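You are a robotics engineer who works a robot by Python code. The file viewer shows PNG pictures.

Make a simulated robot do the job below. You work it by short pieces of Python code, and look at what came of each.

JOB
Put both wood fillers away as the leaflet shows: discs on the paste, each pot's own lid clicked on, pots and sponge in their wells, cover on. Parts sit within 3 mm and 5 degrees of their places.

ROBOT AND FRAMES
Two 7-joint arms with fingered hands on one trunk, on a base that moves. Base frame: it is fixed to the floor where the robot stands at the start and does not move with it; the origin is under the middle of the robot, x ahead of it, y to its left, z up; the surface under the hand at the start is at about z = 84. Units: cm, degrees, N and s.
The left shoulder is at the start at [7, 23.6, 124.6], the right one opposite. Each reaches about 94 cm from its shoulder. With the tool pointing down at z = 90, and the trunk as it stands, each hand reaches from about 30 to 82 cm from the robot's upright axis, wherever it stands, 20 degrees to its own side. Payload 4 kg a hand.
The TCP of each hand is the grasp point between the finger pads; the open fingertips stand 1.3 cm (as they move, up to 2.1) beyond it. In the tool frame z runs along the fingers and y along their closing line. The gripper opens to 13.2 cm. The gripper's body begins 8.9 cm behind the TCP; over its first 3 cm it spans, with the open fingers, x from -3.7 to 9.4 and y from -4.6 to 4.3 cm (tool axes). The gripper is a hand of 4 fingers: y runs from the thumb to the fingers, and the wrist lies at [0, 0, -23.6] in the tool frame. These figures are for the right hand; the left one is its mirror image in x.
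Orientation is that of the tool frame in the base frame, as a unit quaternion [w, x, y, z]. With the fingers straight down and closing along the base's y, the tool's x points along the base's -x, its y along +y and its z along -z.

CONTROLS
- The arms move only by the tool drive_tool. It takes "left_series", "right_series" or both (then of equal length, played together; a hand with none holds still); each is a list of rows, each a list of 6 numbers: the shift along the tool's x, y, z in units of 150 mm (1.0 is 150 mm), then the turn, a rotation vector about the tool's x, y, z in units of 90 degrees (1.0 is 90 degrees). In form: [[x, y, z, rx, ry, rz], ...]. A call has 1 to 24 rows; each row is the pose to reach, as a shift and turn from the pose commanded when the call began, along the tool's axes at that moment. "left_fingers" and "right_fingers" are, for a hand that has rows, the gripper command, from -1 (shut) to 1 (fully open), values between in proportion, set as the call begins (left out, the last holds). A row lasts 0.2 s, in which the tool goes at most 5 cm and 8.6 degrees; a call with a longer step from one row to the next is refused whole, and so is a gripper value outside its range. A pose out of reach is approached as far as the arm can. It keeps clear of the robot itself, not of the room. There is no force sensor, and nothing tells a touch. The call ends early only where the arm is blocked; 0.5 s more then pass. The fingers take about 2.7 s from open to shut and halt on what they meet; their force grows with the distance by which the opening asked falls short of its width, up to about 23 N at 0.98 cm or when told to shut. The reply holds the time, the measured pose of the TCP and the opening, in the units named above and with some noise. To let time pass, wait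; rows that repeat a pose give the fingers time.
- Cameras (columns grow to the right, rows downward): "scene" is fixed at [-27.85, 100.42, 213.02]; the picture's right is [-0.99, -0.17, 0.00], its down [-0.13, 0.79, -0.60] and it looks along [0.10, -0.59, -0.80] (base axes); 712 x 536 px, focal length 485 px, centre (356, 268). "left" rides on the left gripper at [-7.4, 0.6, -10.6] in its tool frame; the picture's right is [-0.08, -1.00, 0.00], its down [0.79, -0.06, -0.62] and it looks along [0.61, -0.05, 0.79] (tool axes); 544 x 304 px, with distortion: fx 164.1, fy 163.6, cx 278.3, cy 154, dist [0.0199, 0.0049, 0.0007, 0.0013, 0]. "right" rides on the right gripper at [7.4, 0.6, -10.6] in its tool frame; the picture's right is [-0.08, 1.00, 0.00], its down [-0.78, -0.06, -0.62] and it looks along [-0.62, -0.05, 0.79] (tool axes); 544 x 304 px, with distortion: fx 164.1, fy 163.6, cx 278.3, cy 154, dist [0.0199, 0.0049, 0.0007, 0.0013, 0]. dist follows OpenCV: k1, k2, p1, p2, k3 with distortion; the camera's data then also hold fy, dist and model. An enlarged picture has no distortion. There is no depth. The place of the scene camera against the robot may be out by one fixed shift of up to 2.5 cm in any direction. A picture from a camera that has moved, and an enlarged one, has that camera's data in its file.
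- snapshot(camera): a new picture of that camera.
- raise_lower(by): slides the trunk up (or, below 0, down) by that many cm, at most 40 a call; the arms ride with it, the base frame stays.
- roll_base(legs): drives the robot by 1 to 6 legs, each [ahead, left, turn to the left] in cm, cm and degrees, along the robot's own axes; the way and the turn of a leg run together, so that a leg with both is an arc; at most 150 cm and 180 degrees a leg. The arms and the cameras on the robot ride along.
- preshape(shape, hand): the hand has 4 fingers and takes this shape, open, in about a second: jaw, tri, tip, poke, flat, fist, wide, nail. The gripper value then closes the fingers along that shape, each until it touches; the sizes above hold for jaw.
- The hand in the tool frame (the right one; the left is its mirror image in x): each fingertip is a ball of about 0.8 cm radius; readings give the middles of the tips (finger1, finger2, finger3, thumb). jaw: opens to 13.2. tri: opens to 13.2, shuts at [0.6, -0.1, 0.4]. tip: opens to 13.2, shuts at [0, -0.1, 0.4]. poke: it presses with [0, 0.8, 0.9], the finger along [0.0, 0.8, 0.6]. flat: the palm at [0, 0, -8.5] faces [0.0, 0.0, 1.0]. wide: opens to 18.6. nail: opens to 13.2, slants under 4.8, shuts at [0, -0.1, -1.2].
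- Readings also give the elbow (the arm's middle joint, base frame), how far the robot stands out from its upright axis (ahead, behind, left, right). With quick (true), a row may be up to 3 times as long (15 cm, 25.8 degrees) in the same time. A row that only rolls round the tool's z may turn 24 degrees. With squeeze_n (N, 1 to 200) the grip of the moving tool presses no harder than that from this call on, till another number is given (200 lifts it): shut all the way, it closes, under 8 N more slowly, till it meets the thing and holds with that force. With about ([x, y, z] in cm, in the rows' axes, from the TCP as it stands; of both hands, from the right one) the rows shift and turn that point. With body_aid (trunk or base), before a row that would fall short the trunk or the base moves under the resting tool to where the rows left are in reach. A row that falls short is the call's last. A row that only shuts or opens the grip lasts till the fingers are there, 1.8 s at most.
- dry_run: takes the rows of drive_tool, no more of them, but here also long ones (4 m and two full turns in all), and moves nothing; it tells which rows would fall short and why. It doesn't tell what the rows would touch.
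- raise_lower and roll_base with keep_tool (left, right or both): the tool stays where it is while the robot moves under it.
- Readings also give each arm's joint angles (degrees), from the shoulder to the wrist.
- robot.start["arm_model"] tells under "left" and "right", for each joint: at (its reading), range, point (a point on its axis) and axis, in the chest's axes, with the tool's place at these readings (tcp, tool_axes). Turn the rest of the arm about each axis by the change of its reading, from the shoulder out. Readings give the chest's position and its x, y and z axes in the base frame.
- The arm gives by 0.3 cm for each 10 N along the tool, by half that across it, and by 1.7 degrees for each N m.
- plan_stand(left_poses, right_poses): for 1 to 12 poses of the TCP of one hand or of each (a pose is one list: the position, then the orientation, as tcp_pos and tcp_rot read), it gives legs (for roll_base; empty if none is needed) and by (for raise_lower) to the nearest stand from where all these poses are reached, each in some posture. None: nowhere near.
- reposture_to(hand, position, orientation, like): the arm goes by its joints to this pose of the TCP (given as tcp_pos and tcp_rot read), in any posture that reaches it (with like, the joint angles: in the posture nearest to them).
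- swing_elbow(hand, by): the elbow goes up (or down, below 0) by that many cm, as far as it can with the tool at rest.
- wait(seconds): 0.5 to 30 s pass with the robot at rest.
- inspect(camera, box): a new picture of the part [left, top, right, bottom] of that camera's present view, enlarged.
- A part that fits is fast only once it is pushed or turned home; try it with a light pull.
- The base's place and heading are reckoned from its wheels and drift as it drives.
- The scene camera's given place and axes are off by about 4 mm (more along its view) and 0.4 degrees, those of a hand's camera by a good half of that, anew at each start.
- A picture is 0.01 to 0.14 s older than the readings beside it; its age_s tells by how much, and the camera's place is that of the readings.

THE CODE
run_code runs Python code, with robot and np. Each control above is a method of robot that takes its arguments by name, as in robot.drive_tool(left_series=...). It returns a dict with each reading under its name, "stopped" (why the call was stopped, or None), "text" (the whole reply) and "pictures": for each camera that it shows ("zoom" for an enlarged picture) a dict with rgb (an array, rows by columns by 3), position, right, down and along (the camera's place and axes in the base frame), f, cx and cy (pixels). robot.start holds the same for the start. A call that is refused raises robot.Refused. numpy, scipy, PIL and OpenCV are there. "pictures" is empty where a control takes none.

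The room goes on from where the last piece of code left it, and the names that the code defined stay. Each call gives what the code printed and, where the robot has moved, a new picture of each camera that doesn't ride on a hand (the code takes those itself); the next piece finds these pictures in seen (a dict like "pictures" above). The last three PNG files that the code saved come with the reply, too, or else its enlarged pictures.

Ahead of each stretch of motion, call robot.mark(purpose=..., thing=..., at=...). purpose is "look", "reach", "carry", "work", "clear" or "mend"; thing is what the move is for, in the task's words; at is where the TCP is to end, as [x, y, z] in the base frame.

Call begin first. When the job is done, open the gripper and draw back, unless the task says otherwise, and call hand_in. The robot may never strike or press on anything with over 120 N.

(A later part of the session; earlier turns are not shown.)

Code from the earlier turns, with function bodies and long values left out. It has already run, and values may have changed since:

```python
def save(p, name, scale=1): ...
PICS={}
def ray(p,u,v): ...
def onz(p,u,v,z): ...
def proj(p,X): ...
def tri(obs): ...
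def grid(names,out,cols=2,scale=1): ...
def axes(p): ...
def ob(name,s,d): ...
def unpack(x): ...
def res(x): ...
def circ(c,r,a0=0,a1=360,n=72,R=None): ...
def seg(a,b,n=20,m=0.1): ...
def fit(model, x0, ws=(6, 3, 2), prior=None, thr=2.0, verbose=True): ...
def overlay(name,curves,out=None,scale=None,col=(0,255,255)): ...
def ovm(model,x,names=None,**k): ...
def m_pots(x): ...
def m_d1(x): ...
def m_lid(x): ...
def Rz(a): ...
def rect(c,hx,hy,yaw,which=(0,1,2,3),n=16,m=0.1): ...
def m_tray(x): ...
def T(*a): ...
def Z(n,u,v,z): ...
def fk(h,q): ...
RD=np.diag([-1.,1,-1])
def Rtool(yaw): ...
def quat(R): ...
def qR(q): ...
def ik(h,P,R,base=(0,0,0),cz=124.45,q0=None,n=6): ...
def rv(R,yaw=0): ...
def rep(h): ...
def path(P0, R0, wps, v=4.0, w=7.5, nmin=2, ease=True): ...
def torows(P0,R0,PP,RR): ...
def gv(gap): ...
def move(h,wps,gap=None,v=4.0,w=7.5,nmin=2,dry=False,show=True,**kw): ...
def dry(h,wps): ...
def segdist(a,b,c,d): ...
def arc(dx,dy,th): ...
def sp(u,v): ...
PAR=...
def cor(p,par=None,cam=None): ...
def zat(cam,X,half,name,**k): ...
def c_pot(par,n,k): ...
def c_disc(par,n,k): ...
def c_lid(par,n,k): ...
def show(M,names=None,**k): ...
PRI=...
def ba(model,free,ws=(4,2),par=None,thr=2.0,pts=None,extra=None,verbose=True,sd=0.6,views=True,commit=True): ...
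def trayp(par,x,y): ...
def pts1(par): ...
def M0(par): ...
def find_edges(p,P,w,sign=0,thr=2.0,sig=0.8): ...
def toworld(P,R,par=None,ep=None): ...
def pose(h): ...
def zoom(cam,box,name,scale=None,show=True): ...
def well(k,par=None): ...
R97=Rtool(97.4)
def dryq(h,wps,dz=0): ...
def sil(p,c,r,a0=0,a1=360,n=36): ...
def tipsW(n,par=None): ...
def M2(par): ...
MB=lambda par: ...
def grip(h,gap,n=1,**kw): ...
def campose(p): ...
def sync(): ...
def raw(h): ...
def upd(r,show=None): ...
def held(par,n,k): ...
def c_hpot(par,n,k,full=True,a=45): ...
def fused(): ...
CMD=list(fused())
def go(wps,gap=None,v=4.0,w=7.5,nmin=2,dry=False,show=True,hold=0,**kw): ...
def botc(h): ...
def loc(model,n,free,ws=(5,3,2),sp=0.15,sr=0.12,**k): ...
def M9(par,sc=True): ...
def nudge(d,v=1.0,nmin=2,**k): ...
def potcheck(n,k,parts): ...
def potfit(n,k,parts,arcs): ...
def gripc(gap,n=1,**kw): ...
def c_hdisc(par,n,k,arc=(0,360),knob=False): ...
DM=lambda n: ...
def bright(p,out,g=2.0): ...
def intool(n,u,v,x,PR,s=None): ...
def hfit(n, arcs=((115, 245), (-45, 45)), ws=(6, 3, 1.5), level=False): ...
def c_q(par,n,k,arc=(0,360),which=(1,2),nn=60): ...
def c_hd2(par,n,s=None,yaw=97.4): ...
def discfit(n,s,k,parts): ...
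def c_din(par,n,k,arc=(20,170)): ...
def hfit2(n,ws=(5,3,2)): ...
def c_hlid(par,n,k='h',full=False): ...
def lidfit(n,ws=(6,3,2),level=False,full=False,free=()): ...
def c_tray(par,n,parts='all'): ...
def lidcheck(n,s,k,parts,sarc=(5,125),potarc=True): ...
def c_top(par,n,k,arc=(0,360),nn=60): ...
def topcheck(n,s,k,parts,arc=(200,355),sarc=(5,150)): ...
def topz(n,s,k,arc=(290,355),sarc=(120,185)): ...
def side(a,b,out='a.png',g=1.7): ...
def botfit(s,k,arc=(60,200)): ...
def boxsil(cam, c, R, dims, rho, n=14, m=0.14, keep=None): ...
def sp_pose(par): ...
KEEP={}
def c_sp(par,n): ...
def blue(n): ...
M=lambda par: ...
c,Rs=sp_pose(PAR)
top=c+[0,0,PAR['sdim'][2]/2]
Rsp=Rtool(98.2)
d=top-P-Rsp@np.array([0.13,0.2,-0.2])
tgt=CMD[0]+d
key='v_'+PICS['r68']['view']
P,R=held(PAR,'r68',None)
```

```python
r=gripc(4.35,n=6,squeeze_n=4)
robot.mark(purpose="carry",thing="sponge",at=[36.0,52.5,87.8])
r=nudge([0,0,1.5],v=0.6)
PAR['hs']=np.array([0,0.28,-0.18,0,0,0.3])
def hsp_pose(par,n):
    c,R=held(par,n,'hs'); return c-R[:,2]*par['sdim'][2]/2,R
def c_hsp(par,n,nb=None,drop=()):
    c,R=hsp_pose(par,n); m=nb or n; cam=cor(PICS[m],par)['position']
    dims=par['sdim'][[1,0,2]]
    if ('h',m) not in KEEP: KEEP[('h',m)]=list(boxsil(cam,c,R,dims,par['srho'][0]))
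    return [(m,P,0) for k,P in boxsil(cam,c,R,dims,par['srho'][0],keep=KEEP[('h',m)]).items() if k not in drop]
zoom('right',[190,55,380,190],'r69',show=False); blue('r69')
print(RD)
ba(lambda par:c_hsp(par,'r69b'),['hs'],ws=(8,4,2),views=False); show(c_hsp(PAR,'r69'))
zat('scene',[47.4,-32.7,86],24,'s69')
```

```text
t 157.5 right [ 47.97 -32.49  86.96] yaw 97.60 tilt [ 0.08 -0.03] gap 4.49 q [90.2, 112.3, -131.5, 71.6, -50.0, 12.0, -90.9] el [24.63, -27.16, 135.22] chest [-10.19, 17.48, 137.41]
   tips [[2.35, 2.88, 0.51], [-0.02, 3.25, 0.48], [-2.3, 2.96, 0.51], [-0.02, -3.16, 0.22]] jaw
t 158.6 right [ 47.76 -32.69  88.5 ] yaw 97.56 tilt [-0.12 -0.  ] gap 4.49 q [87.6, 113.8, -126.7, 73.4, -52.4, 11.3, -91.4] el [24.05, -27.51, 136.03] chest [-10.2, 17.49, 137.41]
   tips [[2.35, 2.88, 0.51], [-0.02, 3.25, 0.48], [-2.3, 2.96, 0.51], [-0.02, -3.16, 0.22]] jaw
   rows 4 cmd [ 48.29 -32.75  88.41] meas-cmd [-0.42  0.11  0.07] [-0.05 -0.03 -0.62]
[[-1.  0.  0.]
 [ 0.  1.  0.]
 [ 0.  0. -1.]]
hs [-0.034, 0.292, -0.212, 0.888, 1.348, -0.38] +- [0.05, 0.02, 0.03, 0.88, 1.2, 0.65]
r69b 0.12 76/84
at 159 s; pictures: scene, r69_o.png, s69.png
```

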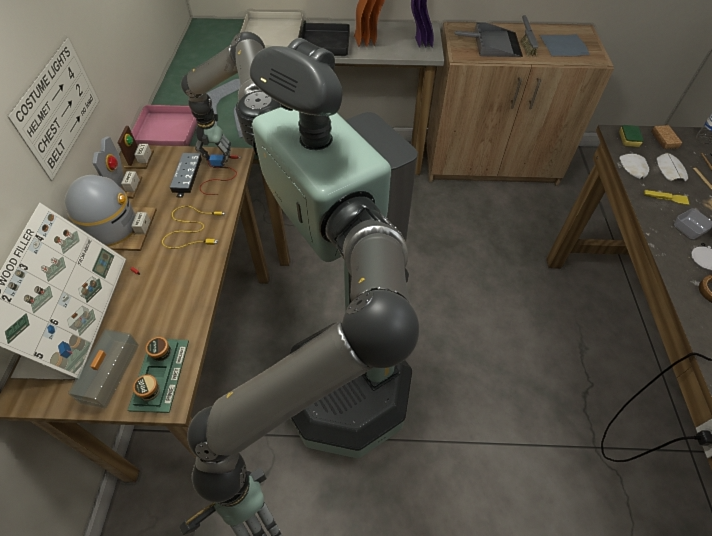

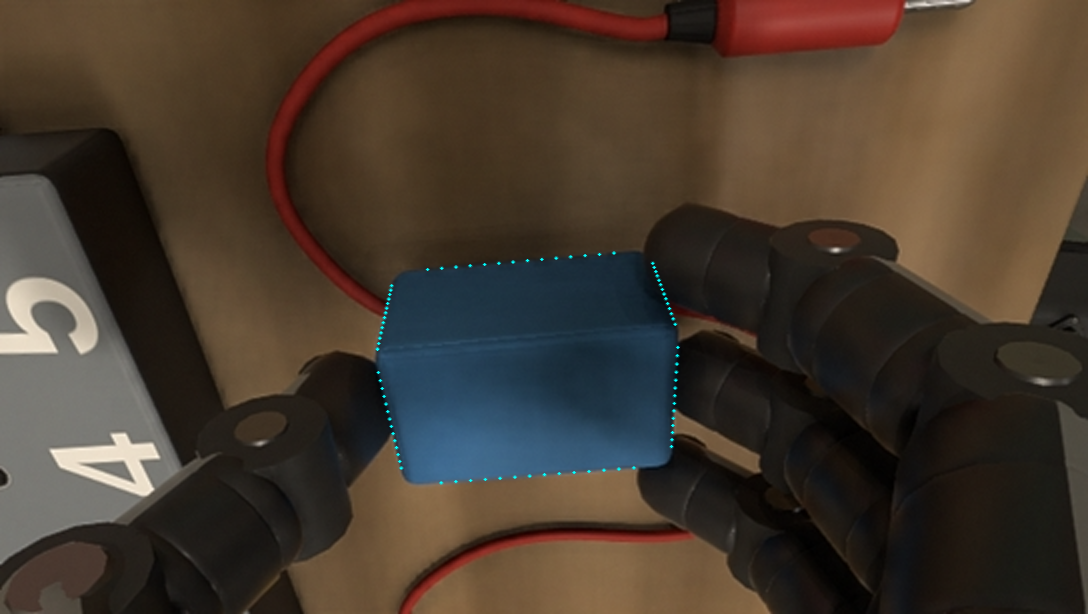

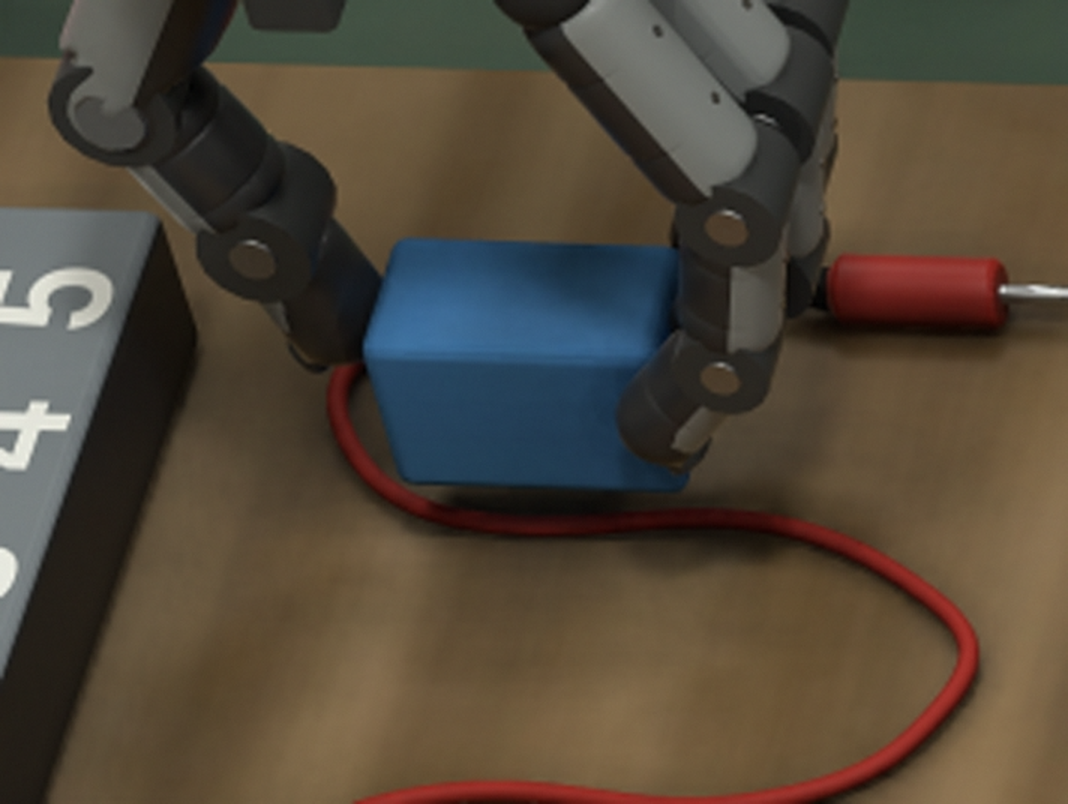

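```python
h=np.array([0.0,0.29,-0.2]); ws_=well('s')
tgt=np.array([ws_[0],ws_[1],0])-R97@h-np.array([0.0,0.18,0]); tgt[2]=92.2; print(tgt)
wps=[(np.array([47.8,-30.5,92.0]),R97),(np.array([44.5,5,95.5]),R97),(np.array([37.6,42,95.8]),R97),(tgt+[0.05,-0.5,2.6],R97),(tgt,R97)]
PP,RR=path(CMD[0],CMD[1],wps,4.3,7.5,2); print(len(PP),np.round(PP[-8:],2)); go(wps,v=4.3,dry=True)
```

```text
[36.11 52.31 92.2 ]
24 [[39.82 30.18 95.77]
 [39.01 34.21 95.79]
 [38.24 38.25 95.8 ]
 [37.55 42.29 95.8 ]
 [36.82 47.09 95.62]
 [36.25 51.12 95.09]
 [36.12 52.2  93.47]
 [36.11 52.31 92.2 ]]
24 every row is in reach
at 159 s; pictures: scene
```

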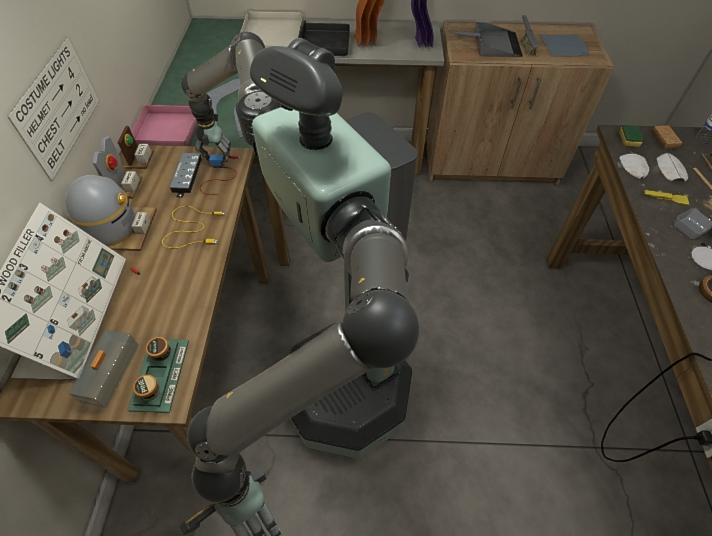

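```python
r=go(wps,v=4.3)
zoom('right',[170,30,400,190],'r70',show=False); zat('scene',[*ws_[:2],88],26,'s70',show=False); blue('r70'); blue('s70')
ba(lambda par:c_hsp(par,'r70b'),['hs'],ws=(6,4,2),views=False)
show(c_hsp(PAR,'r70')+c_tray(PAR,'r70',['b0','b2','b3'])+c_top(PAR,'r70','w')+c_top(PAR,'r70','p')+c_hsp(PAR,'r70','s70'))
```

```text
t 164.4 right [36.29 52.31 92.18] yaw 97.12 tilt [-0.18 -0.14] gap 4.45 q [87.3, 10.6, -112.5, 72.1, -67.3, 4.1, 8.8] el [38.59, 25.44, 134.34] chest [-10.28, 17.85, 137.36]
   tips [[2.35, 2.88, 0.51], [0.03, 3.26, 0.55], [-2.38, 3.04, 0.42], [-0.03, -3.2, 0.39]] jaw
   rows 24 cmd [36.11 52.31 92.2 ] meas-cmd [0.22 0.01 0.02] [-0.19 -0.18 -0.28]
hs [-0.066, 0.198, -0.143, -0.136, 1.95, -0.401] +- [0.06, 0.02, 0.04, 1.04, 1.49, 0.8]
r70b 0.13 78/84
at 164 s; pictures: scene, r70_o.png, s70_o.png
```

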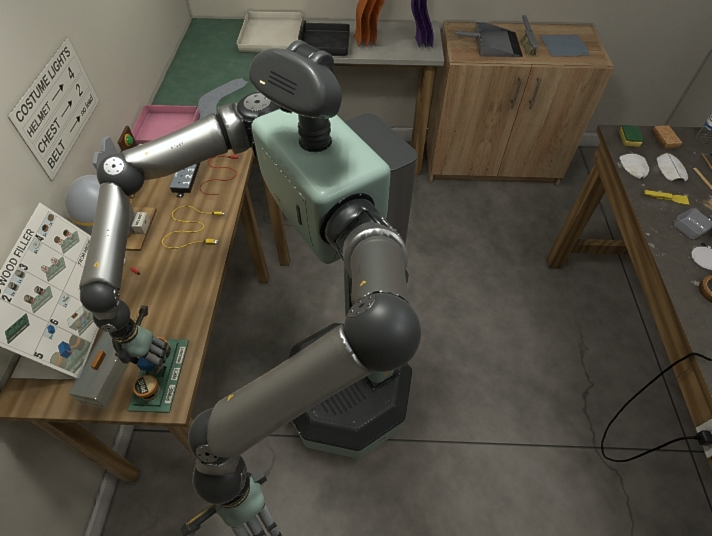

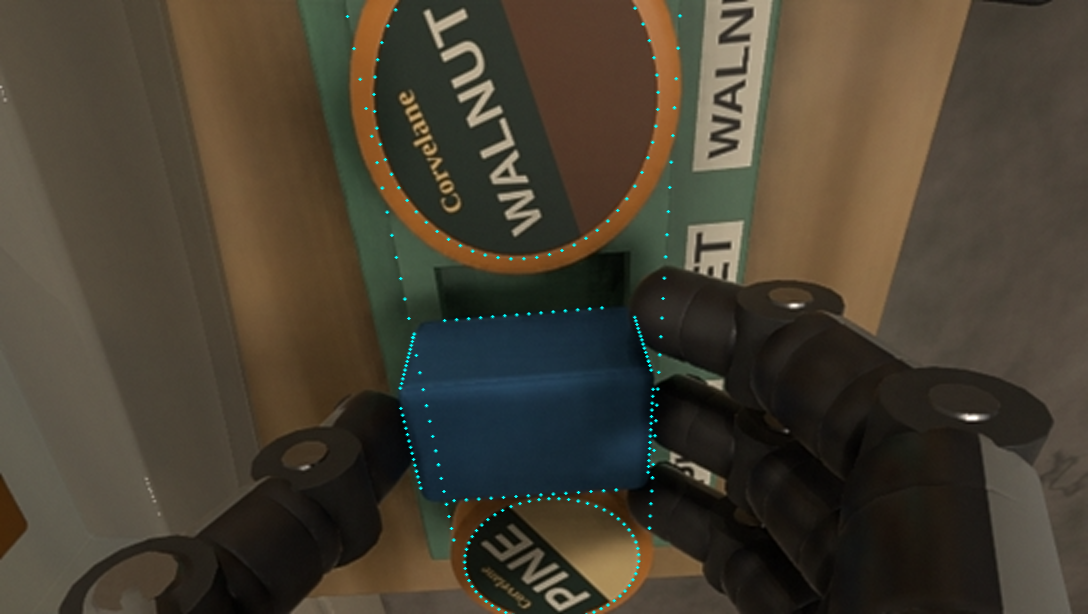

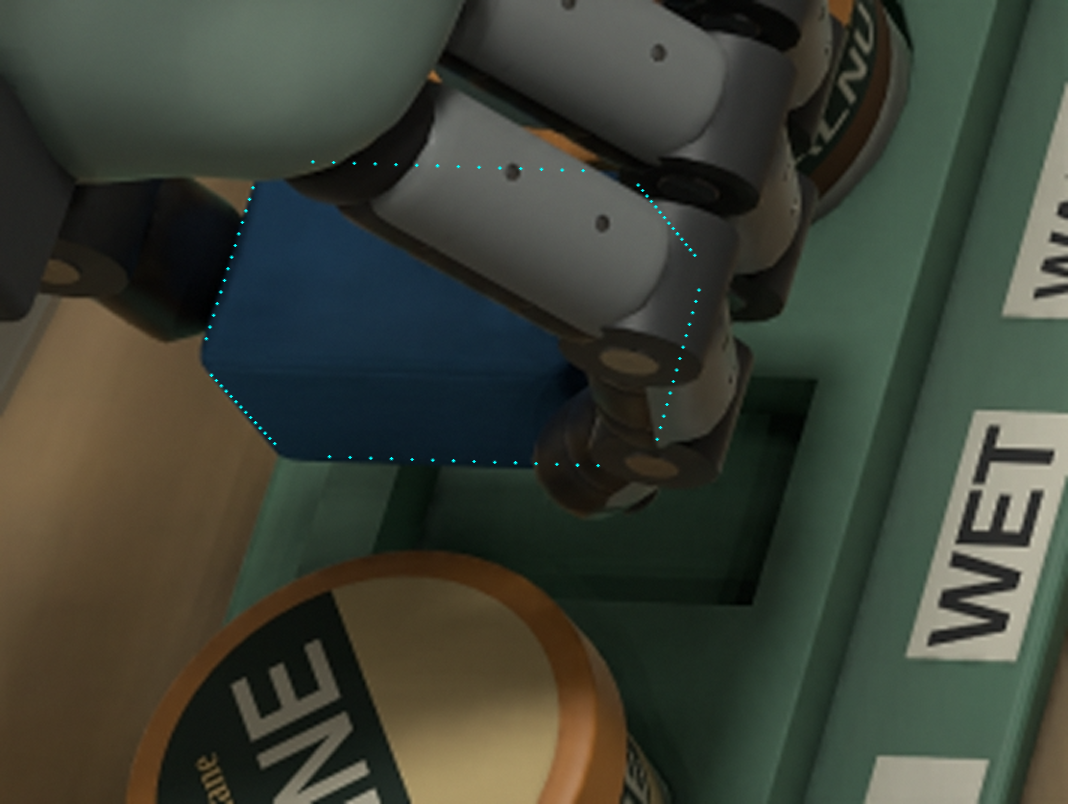

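```python
PAR['tw'][3:]=0; PAR['tp'][3:]=0
def spcheck(n,s,fixed,sdrop=((1,1,1),),skeep=None,rdrop=()):
    PAR['v_'+PICS[n]['view']]=np.zeros(6)
    ba(lambda par:c_hsp(par,n+'b',drop=rdrop),['hs'],ws=(6,4,2),views=False,verbose=False)
    loc(fixed,n,[],ws=(6,3))
    def Mx(par,b='b'):
        M=fixed(par)+c_hsp(par,n+b,drop=rdrop)
        if s:
            c,R=hsp_pose(par,n); cam=cor(PICS[s],par)['position']
            S=boxsil(cam,c,R,par['sdim'][[1,0,2]],par['srho'][0],keep=[k for k,_ in skeep])
            for k,(a,b_) in skeep: P=S[k]; M.append((s+b,seg(P[0]+(P[-1]-P[0])*a,P[0]+(P[-1]-P[0])*b_,14,0),0))
        return M
    loc(Mx,n,['hs'],ws=(5,3,2)); show(Mx(PAR,''))
    c,R=hsp_pose(PAR,n); b=c-R[:,2]*PAR['sdim'][2]/2; e=b-well('s')
    yaw=np.degrees(np.arctan2(R[1,1],R[0,1]))%180
    print('bottom - well top',e,'in tray axes',Rz(PAR['tray'][3]).T@e,'tilt',np.degrees(R[:2,2]),'yaw',yaw)
    return e
print(KEEP[('h','s70')],KEEP[('h','r70')])
c,R=hsp_pose(PAR,'r70'); S=boxsil(cor(PICS['s70'])['position'],c,R,PAR['sdim'][[1,0,2]],0.2)
for k,P in S.items(): print(k,np.round(proj(cor(PICS['s70']),P[[0,-1]])*1.5))
```

```text
[(0, 1, -1), (0, -1, 1), (1, 1, -1), (1, -1, 1), (2, 1, -1), (2, -1, 1)] [(0, 1, 1), (0, -1, 1), (1, 1, 1), (1, -1, -1), (2, -1, 1), (2, -1, -1)]
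(0, 1, -1) [[699. 290.]
 [657. 439.]]
(0, -1, 1) [[253. 188.]
 [206. 339.]]
(1, 1, -1) [[329. 457.]
 [598. 466.]]
(1, -1, 1) [[313. 162.]
 [583. 171.]]
(2, 1, -1) [[275. 444.]
 [211. 375.]]
(2, -1, 1) [[695. 255.]
 [638. 185.]]
at 164 s; pictures: none, as the robot has not moved
```

```python
SK=[((0,-1,1),(0.1,1)),((1,1,-1),(0,0.7)),((2,1,-1),(0,1))]
fx=lambda par:c_top(par,'r70','w',(-10,190),50)+c_top(par,'r70','p',(-20,200),30)+[('r70',seg(*rect(well('s'),2.65,1.645,7.37,(k,),n=2,m=0.0)[0],12,0)[a:b],0) for k,a,b in((0,1,5),(2,7,11))]
e=spcheck('r70','s70',fx,skeep=SK)
```

```text
v_right_164.4 [0.004, 0.068, 0.007, 0.0, -0.031, 0.039] +- [0.03, 0.03, 0.05, 0.11, 0.1, 0.1]
r70 0.06 77/88
   tool [36.29 52.37 92.21] yaw 97.07 vs cmd [0.18 0.06 0.01] [-0.18 -0.14 -0.33]
v_right_164.4 [0.007, 0.06, 0.022, -0.011, -0.029, 0.026] +- [0.03, 0.03, 0.03, 0.11, 0.1, 0.1]
hs [-0.013, 0.198, -0.141, -0.348, 0.375, -0.215] +- [0.03, 0.01, 0.03, 0.59, 0.62, 0.43]
r70 0.09 77/88 | r70b 0.28 78/84 | s70b 0.21 42/42
   tool [36.29 52.38 92.2 ] yaw 97.08 vs cmd [ 0.17  0.07 -0.  ] [-0.17 -0.15 -0.32]
bottom - well top [ 0.25 -0.12  3.32] in tray axes [ 0.24 -0.15  3.32] tilt [0.15 0.58] yaw 7.298124346182675
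at 164 s; pictures: r70_o.png, s70_o.png
```

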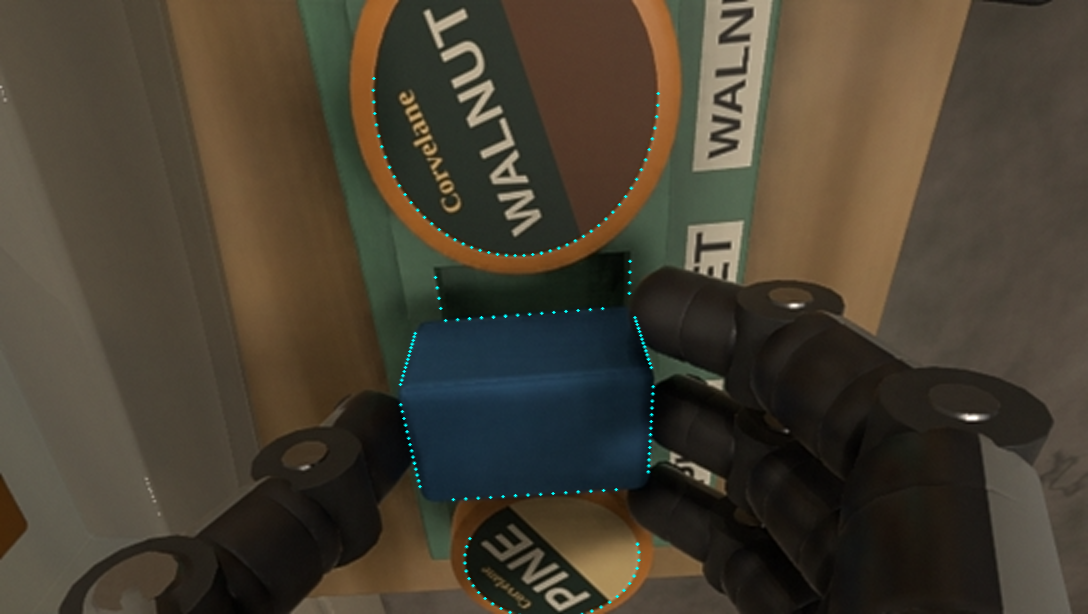

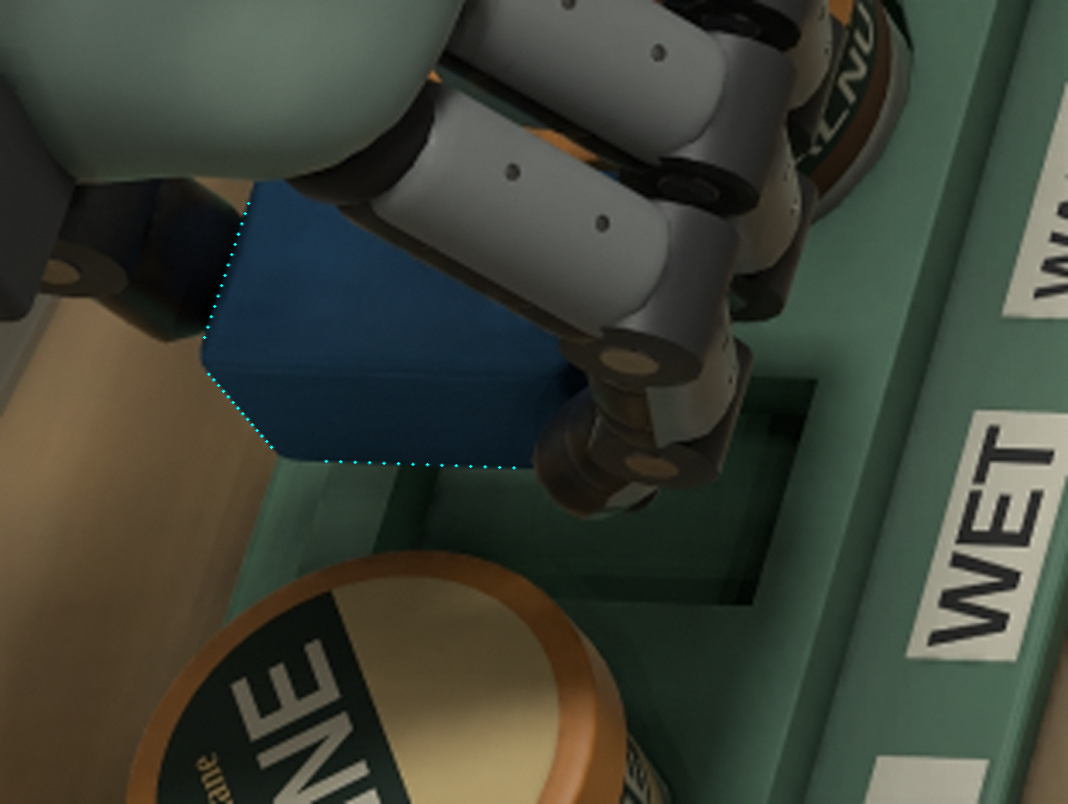

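```python
t1=CMD[0]+[-0.19,0.09,-2.9]
r=go([(t1+[0,0,2.2],R97),(t1,R97)],v=0.8,hold=1)
zoom('right',[170,30,400,190],'r71',show=False); zat('scene',[*ws_[:2],88],26,'s71',show=False); blue('r71'); blue('s71')
fx=lambda par:c_top(par,'r71','w',(20,160),50)+c_top(par,'r71','p',(-20,100),30)
show(fx(PAR)+c_hsp(PAR,'r71')+c_hsp(PAR,'r71','s71')+c_tray(PAR,'r71',['r0','r1','r2','r3'])+c_tray(PAR,'s71',['r0','r1','r2','r3']))
```

```text
t 166.7 right [36.1  52.61 89.21] yaw 97.12 tilt [-0.17 -0.2 ] gap 4.41 q [84.3, 9.0, -113.7, 68.5, -65.0, 3.2, 7.3] el [37.83, 26.22, 132.6] chest [-10.29, 17.85, 137.36]
   tips [[2.35, 2.88, 0.51], [0.05, 3.13, 0.6], [-2.27, 2.87, 0.5], [-0.03, -3.2, 0.39]] jaw
   rows 7 cmd [35.92 52.4  89.3 ] meas-cmd [ 0.15  0.16 -0.06] [-0.19 -0.22 -0.28]
at 167 s; pictures: scene, r71_o.png, s71_o.png
```

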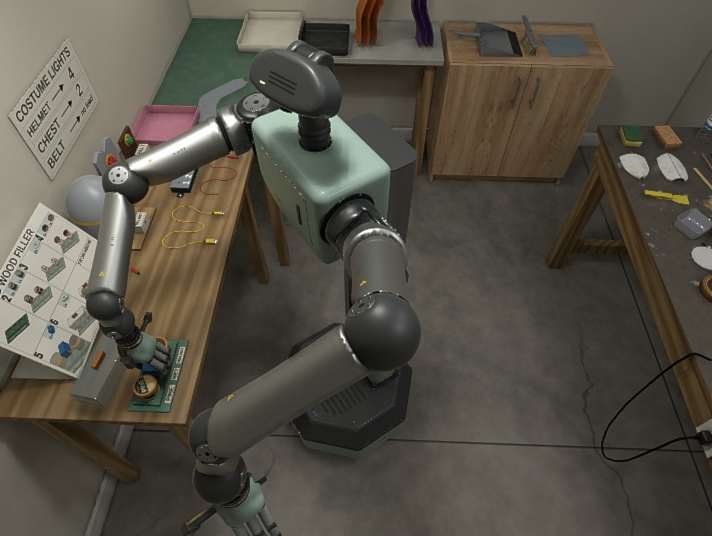

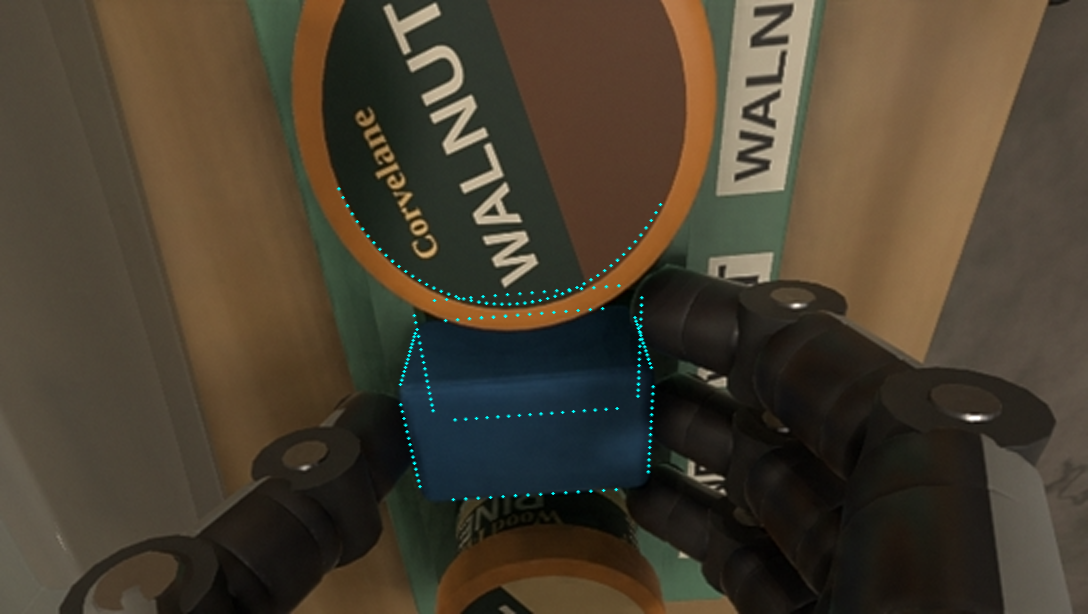

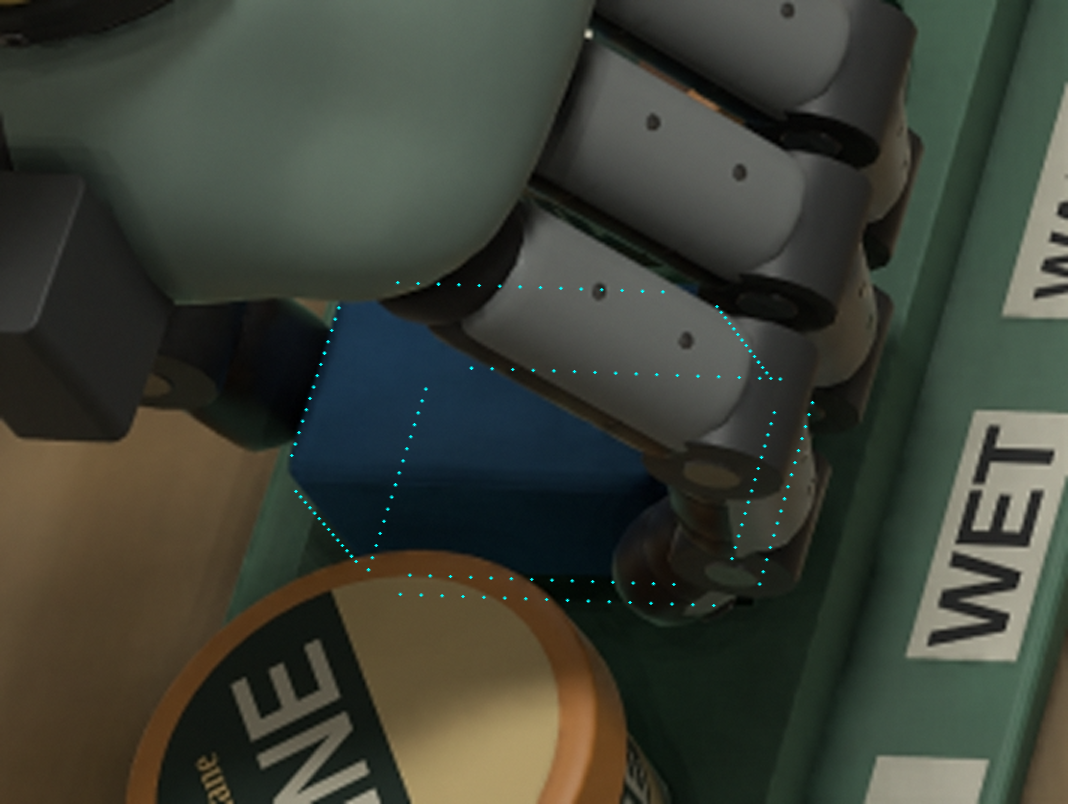

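```python
SK=[((0,-1,1),(0.1,1)),((1,1,-1),(0.5,0.72)),((2,1,-1),(0.3,1))]
fx=lambda par:c_top(par,'r71','w',(-20,200),60)+c_top(par,'r71','p',(240,315),14)
e=spcheck('r71','s71',fx,skeep=SK,rdrop=((1,-1,-1),))
```

```text
v_right_166.7 [-0.03, -0.054, -0.086, 0.032, -0.009, 0.004] +- [0.02, 0.02, 0.03, 0.11, 0.12, 0.11]
r71 0.06 74/74
   tool [36.13 52.51 89.24] yaw 97.11 vs cmd [ 0.21  0.11 -0.06] [-0.2  -0.2  -0.29]
v_right_166.7 [-0.031, -0.053, -0.086, 0.041, 0.02, -0.01] +- [0.02, 0.02, 0.03, 0.11, 0.11, 0.11]
hs [-0.007, 0.223, -0.111, 0.713, -0.307, -0.41] +- [0.03, 0.02, 0.03, 0.82, 0.99, 0.65]
r71 0.06 74/74 | r71b 0.21 70/70 | s71b 0.18 42/42
   tool [36.13 52.51 89.24] yaw 97.14 vs cmd [ 0.21  0.11 -0.06] [-0.21 -0.19 -0.26]
bottom - well top [0.13 0.05 0.33] in tray axes [0.13 0.03 0.33] tilt [-0.86 -0.19] yaw 7.554867792886455
at 167 s; pictures: r71_o.png, s71_o.png
```

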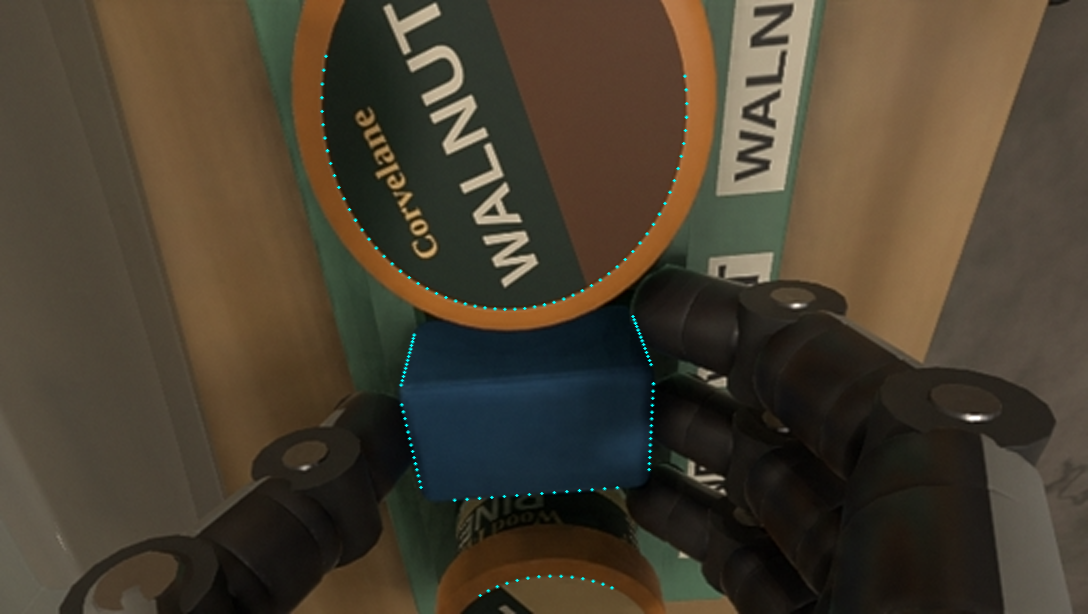

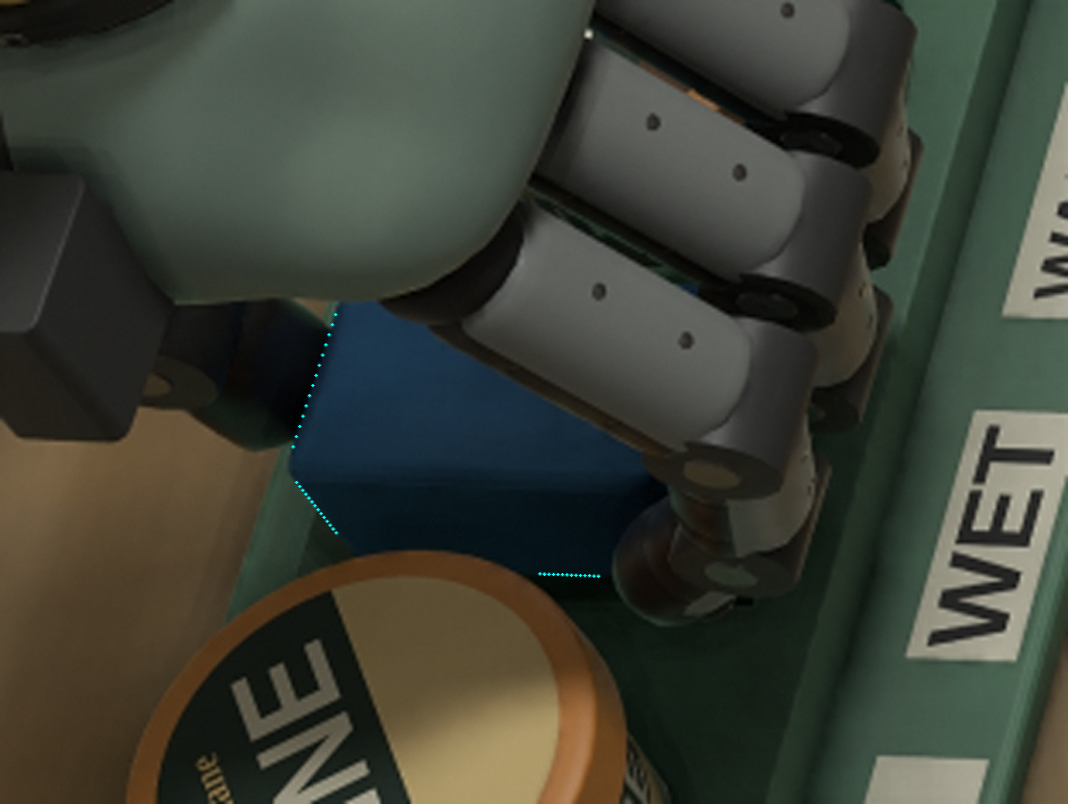

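```python
t1=CMD[0]+[-0.1,-0.03,-1.42]
r=go([(t1+[0,0,1.25],R97),(t1,R97)],v=0.3,hold=1)
zoom('right',[170,30,400,190],'r72',show=False); zat('scene',[*ws_[:2],88],26,'s72',show=False); blue('r72'); blue('s72')
SK=[((0,-1,1),(0.1,1)),((2,1,-1),(0.6,1))]
fx=lambda par:c_top(par,'r72','w',(-20,200),60)
e=spcheck('r72','s72',fx,skeep=SK,rdrop=((1,-1,-1),))
```

```text
t 168.8 right [35.88 52.47 87.77] yaw 97.14 tilt [-0.16 -0.17] gap 4.45 q [82.8, 8.4, -114.3, 67.0, -63.9, 2.7, 6.7] el [37.54, 26.19, 131.81] chest [-10.29, 17.86, 137.36]
   tips [[2.35, 2.88, 0.51], [0.01, 3.25, 0.54], [-2.25, 3.03, 0.5], [-0.03, -3.2, 0.39]] jaw
   rows 8 cmd [35.82 52.37 87.88] meas-cmd [ 0.09  0.13 -0.07] [-0.18 -0.2  -0.27]
v_right_168.8 [-0.097, -0.008, -0.048, 0.003, -0.01, -0.005] +- [0.02, 0.02, 0.03, 0.12, 0.12, 0.12]
r72 0.05 60/60
   tool [35.98 52.44 87.8 ] yaw 97.13 vs cmd [ 0.16  0.07 -0.08] [-0.16 -0.18 -0.27]
v_right_168.8 [-0.097, -0.008, -0.043, 0.002, -0.011, -0.003] +- [0.02, 0.02, 0.03, 0.12, 0.1, 0.11]
hs [-0.005, 0.213, -0.144, -0.566, -0.586, -0.589] +- [0.04, 0.02, 0.03, 1.12, 1.61, 0.79]
r72 0.05 60/60 | r72b 0.17 60/70 | s72b 0.13 28/28
   tool [35.98 52.44 87.8 ] yaw 97.13 vs cmd [ 0.16  0.08 -0.08] [-0.16 -0.18 -0.27]
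bottom - well top [-0.08 -0.01 -1.07] in tray axes [-0.08  0.   -1.07] tilt [ 0.46 -0.35] yaw 7.72162637724486
at 169 s; pictures: scene, r72_o.png, s72_o.png
```

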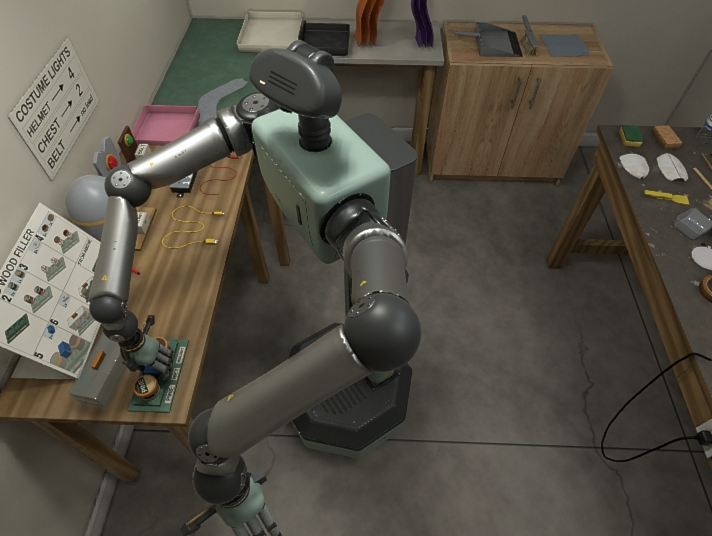

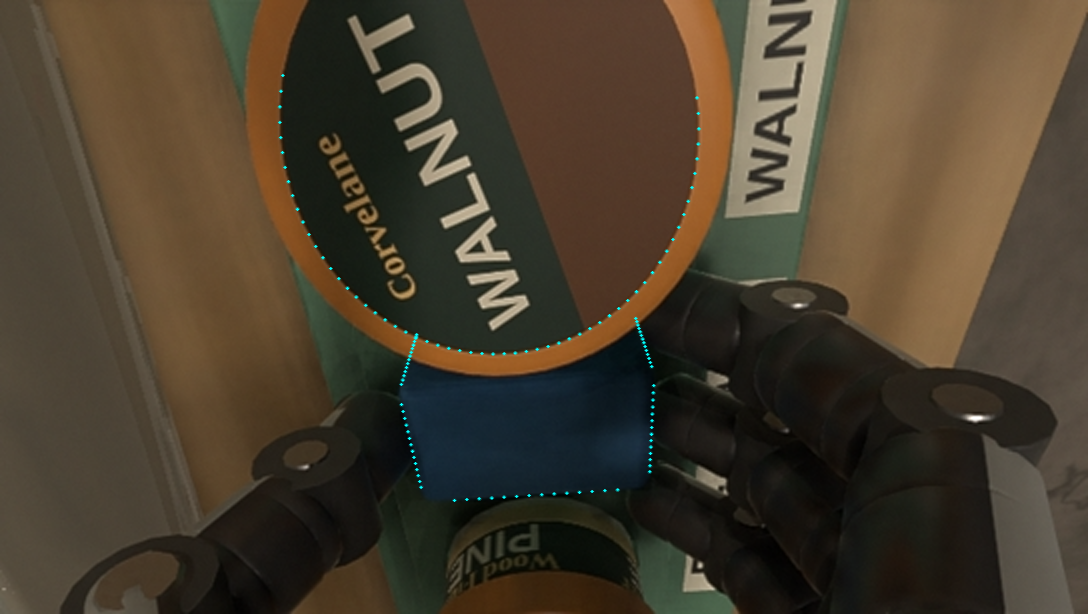

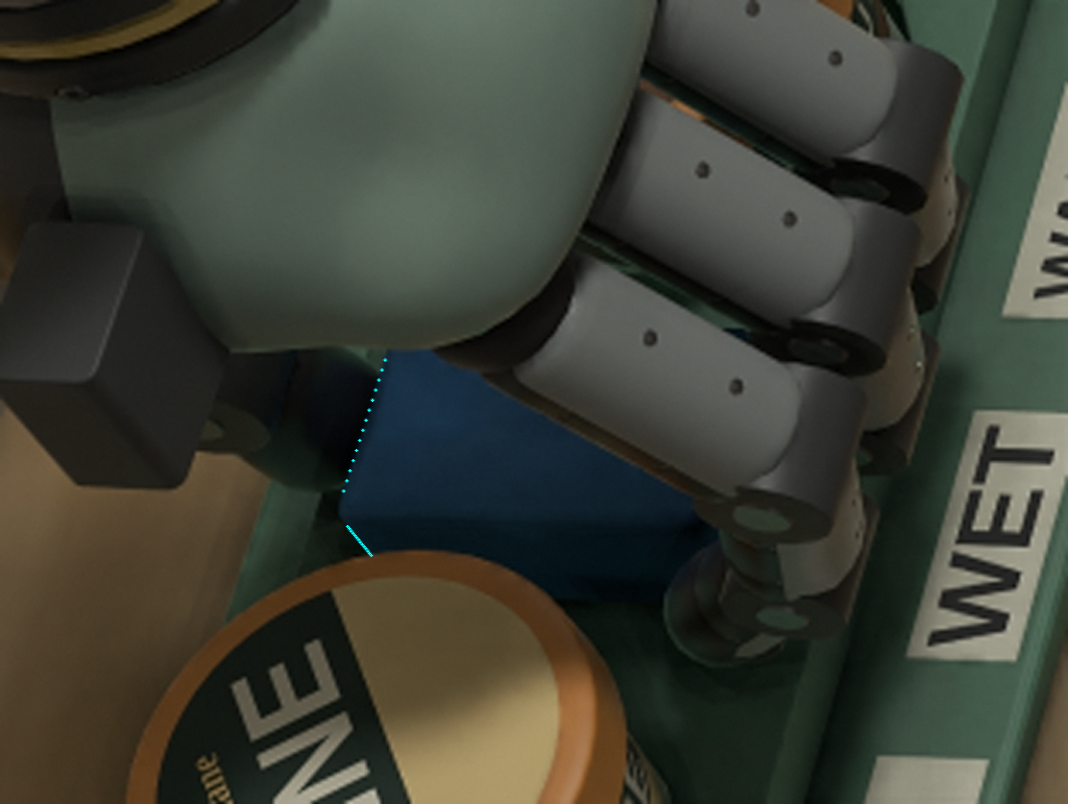

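```python
robot.mark(purpose="clear",thing="sponge",at=[35.8,52.4,93.0])
r=gripc(5.9,squeeze_n=8)
r=go([(CMD[0]+[0,0,4.6],R97)],v=1.8)
zoom('right',[170,30,400,190],'r73',show=False); zat('scene',[*ws_[:2],88],26,'s73',show=False); blue('r73'); blue('s73')
PAR['sp']=np.array([*ws_[:2],7.4]); PAR['sz']=np.array([84.83])
fx=lambda par:c_top(par,'r73','w',(-10,190),50)+c_top(par,'r73','p',(-20,200),30)
loc(fx,'r73',[],ws=(6,3))
show(fx(PAR)+c_sp(PAR,'r73')+c_sp(PAR,'s73')); print(KEEP['r73'],KEEP['s73'])
```

```text
t 170.3 right [35.88 52.47 87.79] yaw 97.13 tilt [-0.15 -0.18] gap 5.89 q [82.8, 8.5, -114.3, 67.0, -63.9, 2.7, 6.7] el [37.54, 26.19, 131.81] chest [-10.29, 17.85, 137.36]
   tips [[2.25, 3.7, 0.52], [0.01, 3.8, 0.49], [-2.27, 3.77, 0.56], [-0.05, -3.88, 0.46]] jaw
t 171.5 right [35.85 52.57 92.31] yaw 97.13 tilt [-0.11 -0.24] gap 5.88 q [87.5, 10.2, -112.9, 72.4, -67.0, 4.3, 9.6] el [38.01, 25.32, 135.01] chest [-10.31, 18.03, 137.31]
   tips [[2.25, 3.7, 0.52], [0.06, 3.78, 0.48], [-2.27, 3.77, 0.56], [-0.05, -3.88, 0.46]] jaw
   rows 4 cmd [35.82 52.37 92.48] meas-cmd [ 0.06  0.1  -0.15] [-0.15 -0.25 -0.27]
v_right_171.5 [-0.026, -0.083, -0.019, 0.028, -0.034, 0.034] +- [0.03, 0.03, 0.04, 0.11, 0.11, 0.1]
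r73 0.06 73/80
   tool [35.88 52.49 92.27] yaw 97.08 vs cmd [ 0.06  0.12 -0.21] [-0.14 -0.25 -0.32]
[(0, 1, 1), (0, -1, -1), (1, 1, 1), (1, -1, 1), (2, 1, -1), (2, -1, -1)] [(0, 1, -1), (0, -1, 1), (1, 1, 1), (1, -1, -1), (2, 1, 1), (2, -1, -1)]
at 172 s; pictures: scene, r73_o.png, s73_o.png
```

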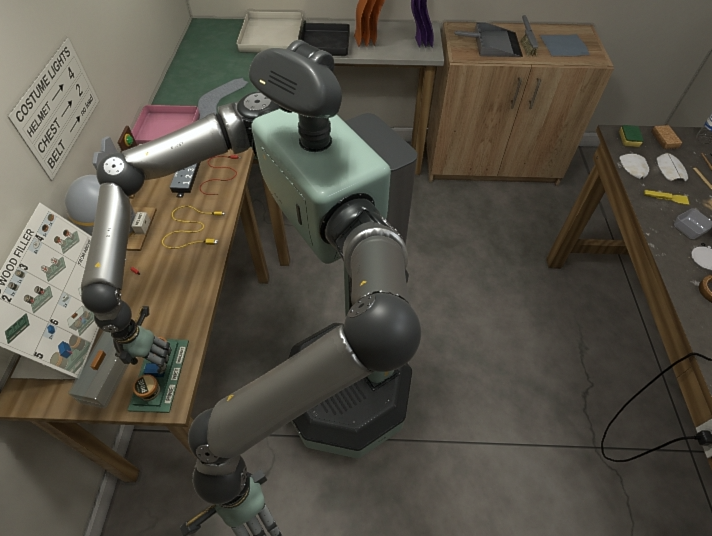

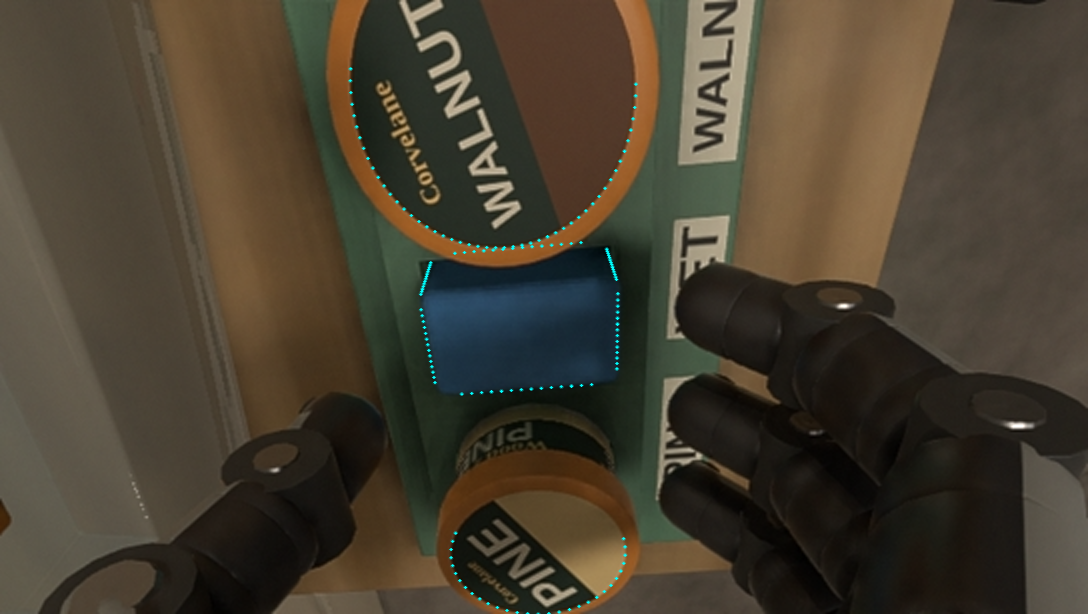

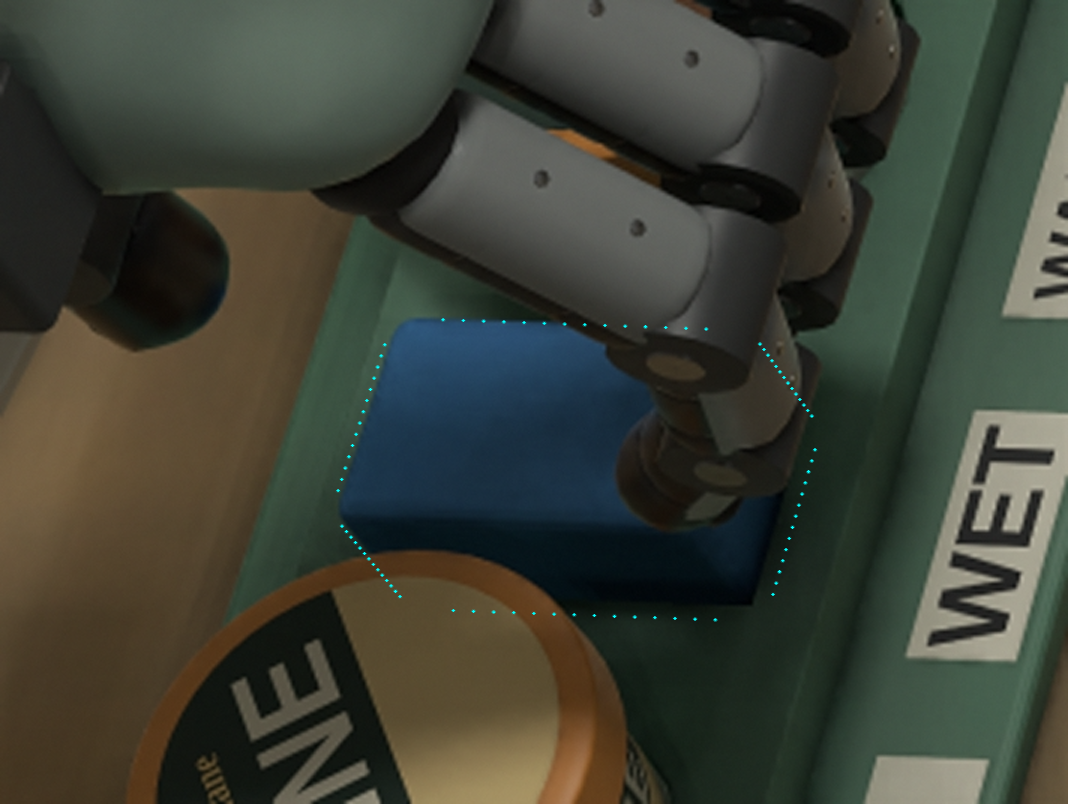

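```python
zat('scene',[49.25,54.1,88],56,'s74'); zat('scene',[49.25,54.0,92],18,'s74h')
bright(PICS['s_cov'],'scov.png',1.3)
```

```text
at 172 s; pictures: s74.png, s74h.png, scov.png
```

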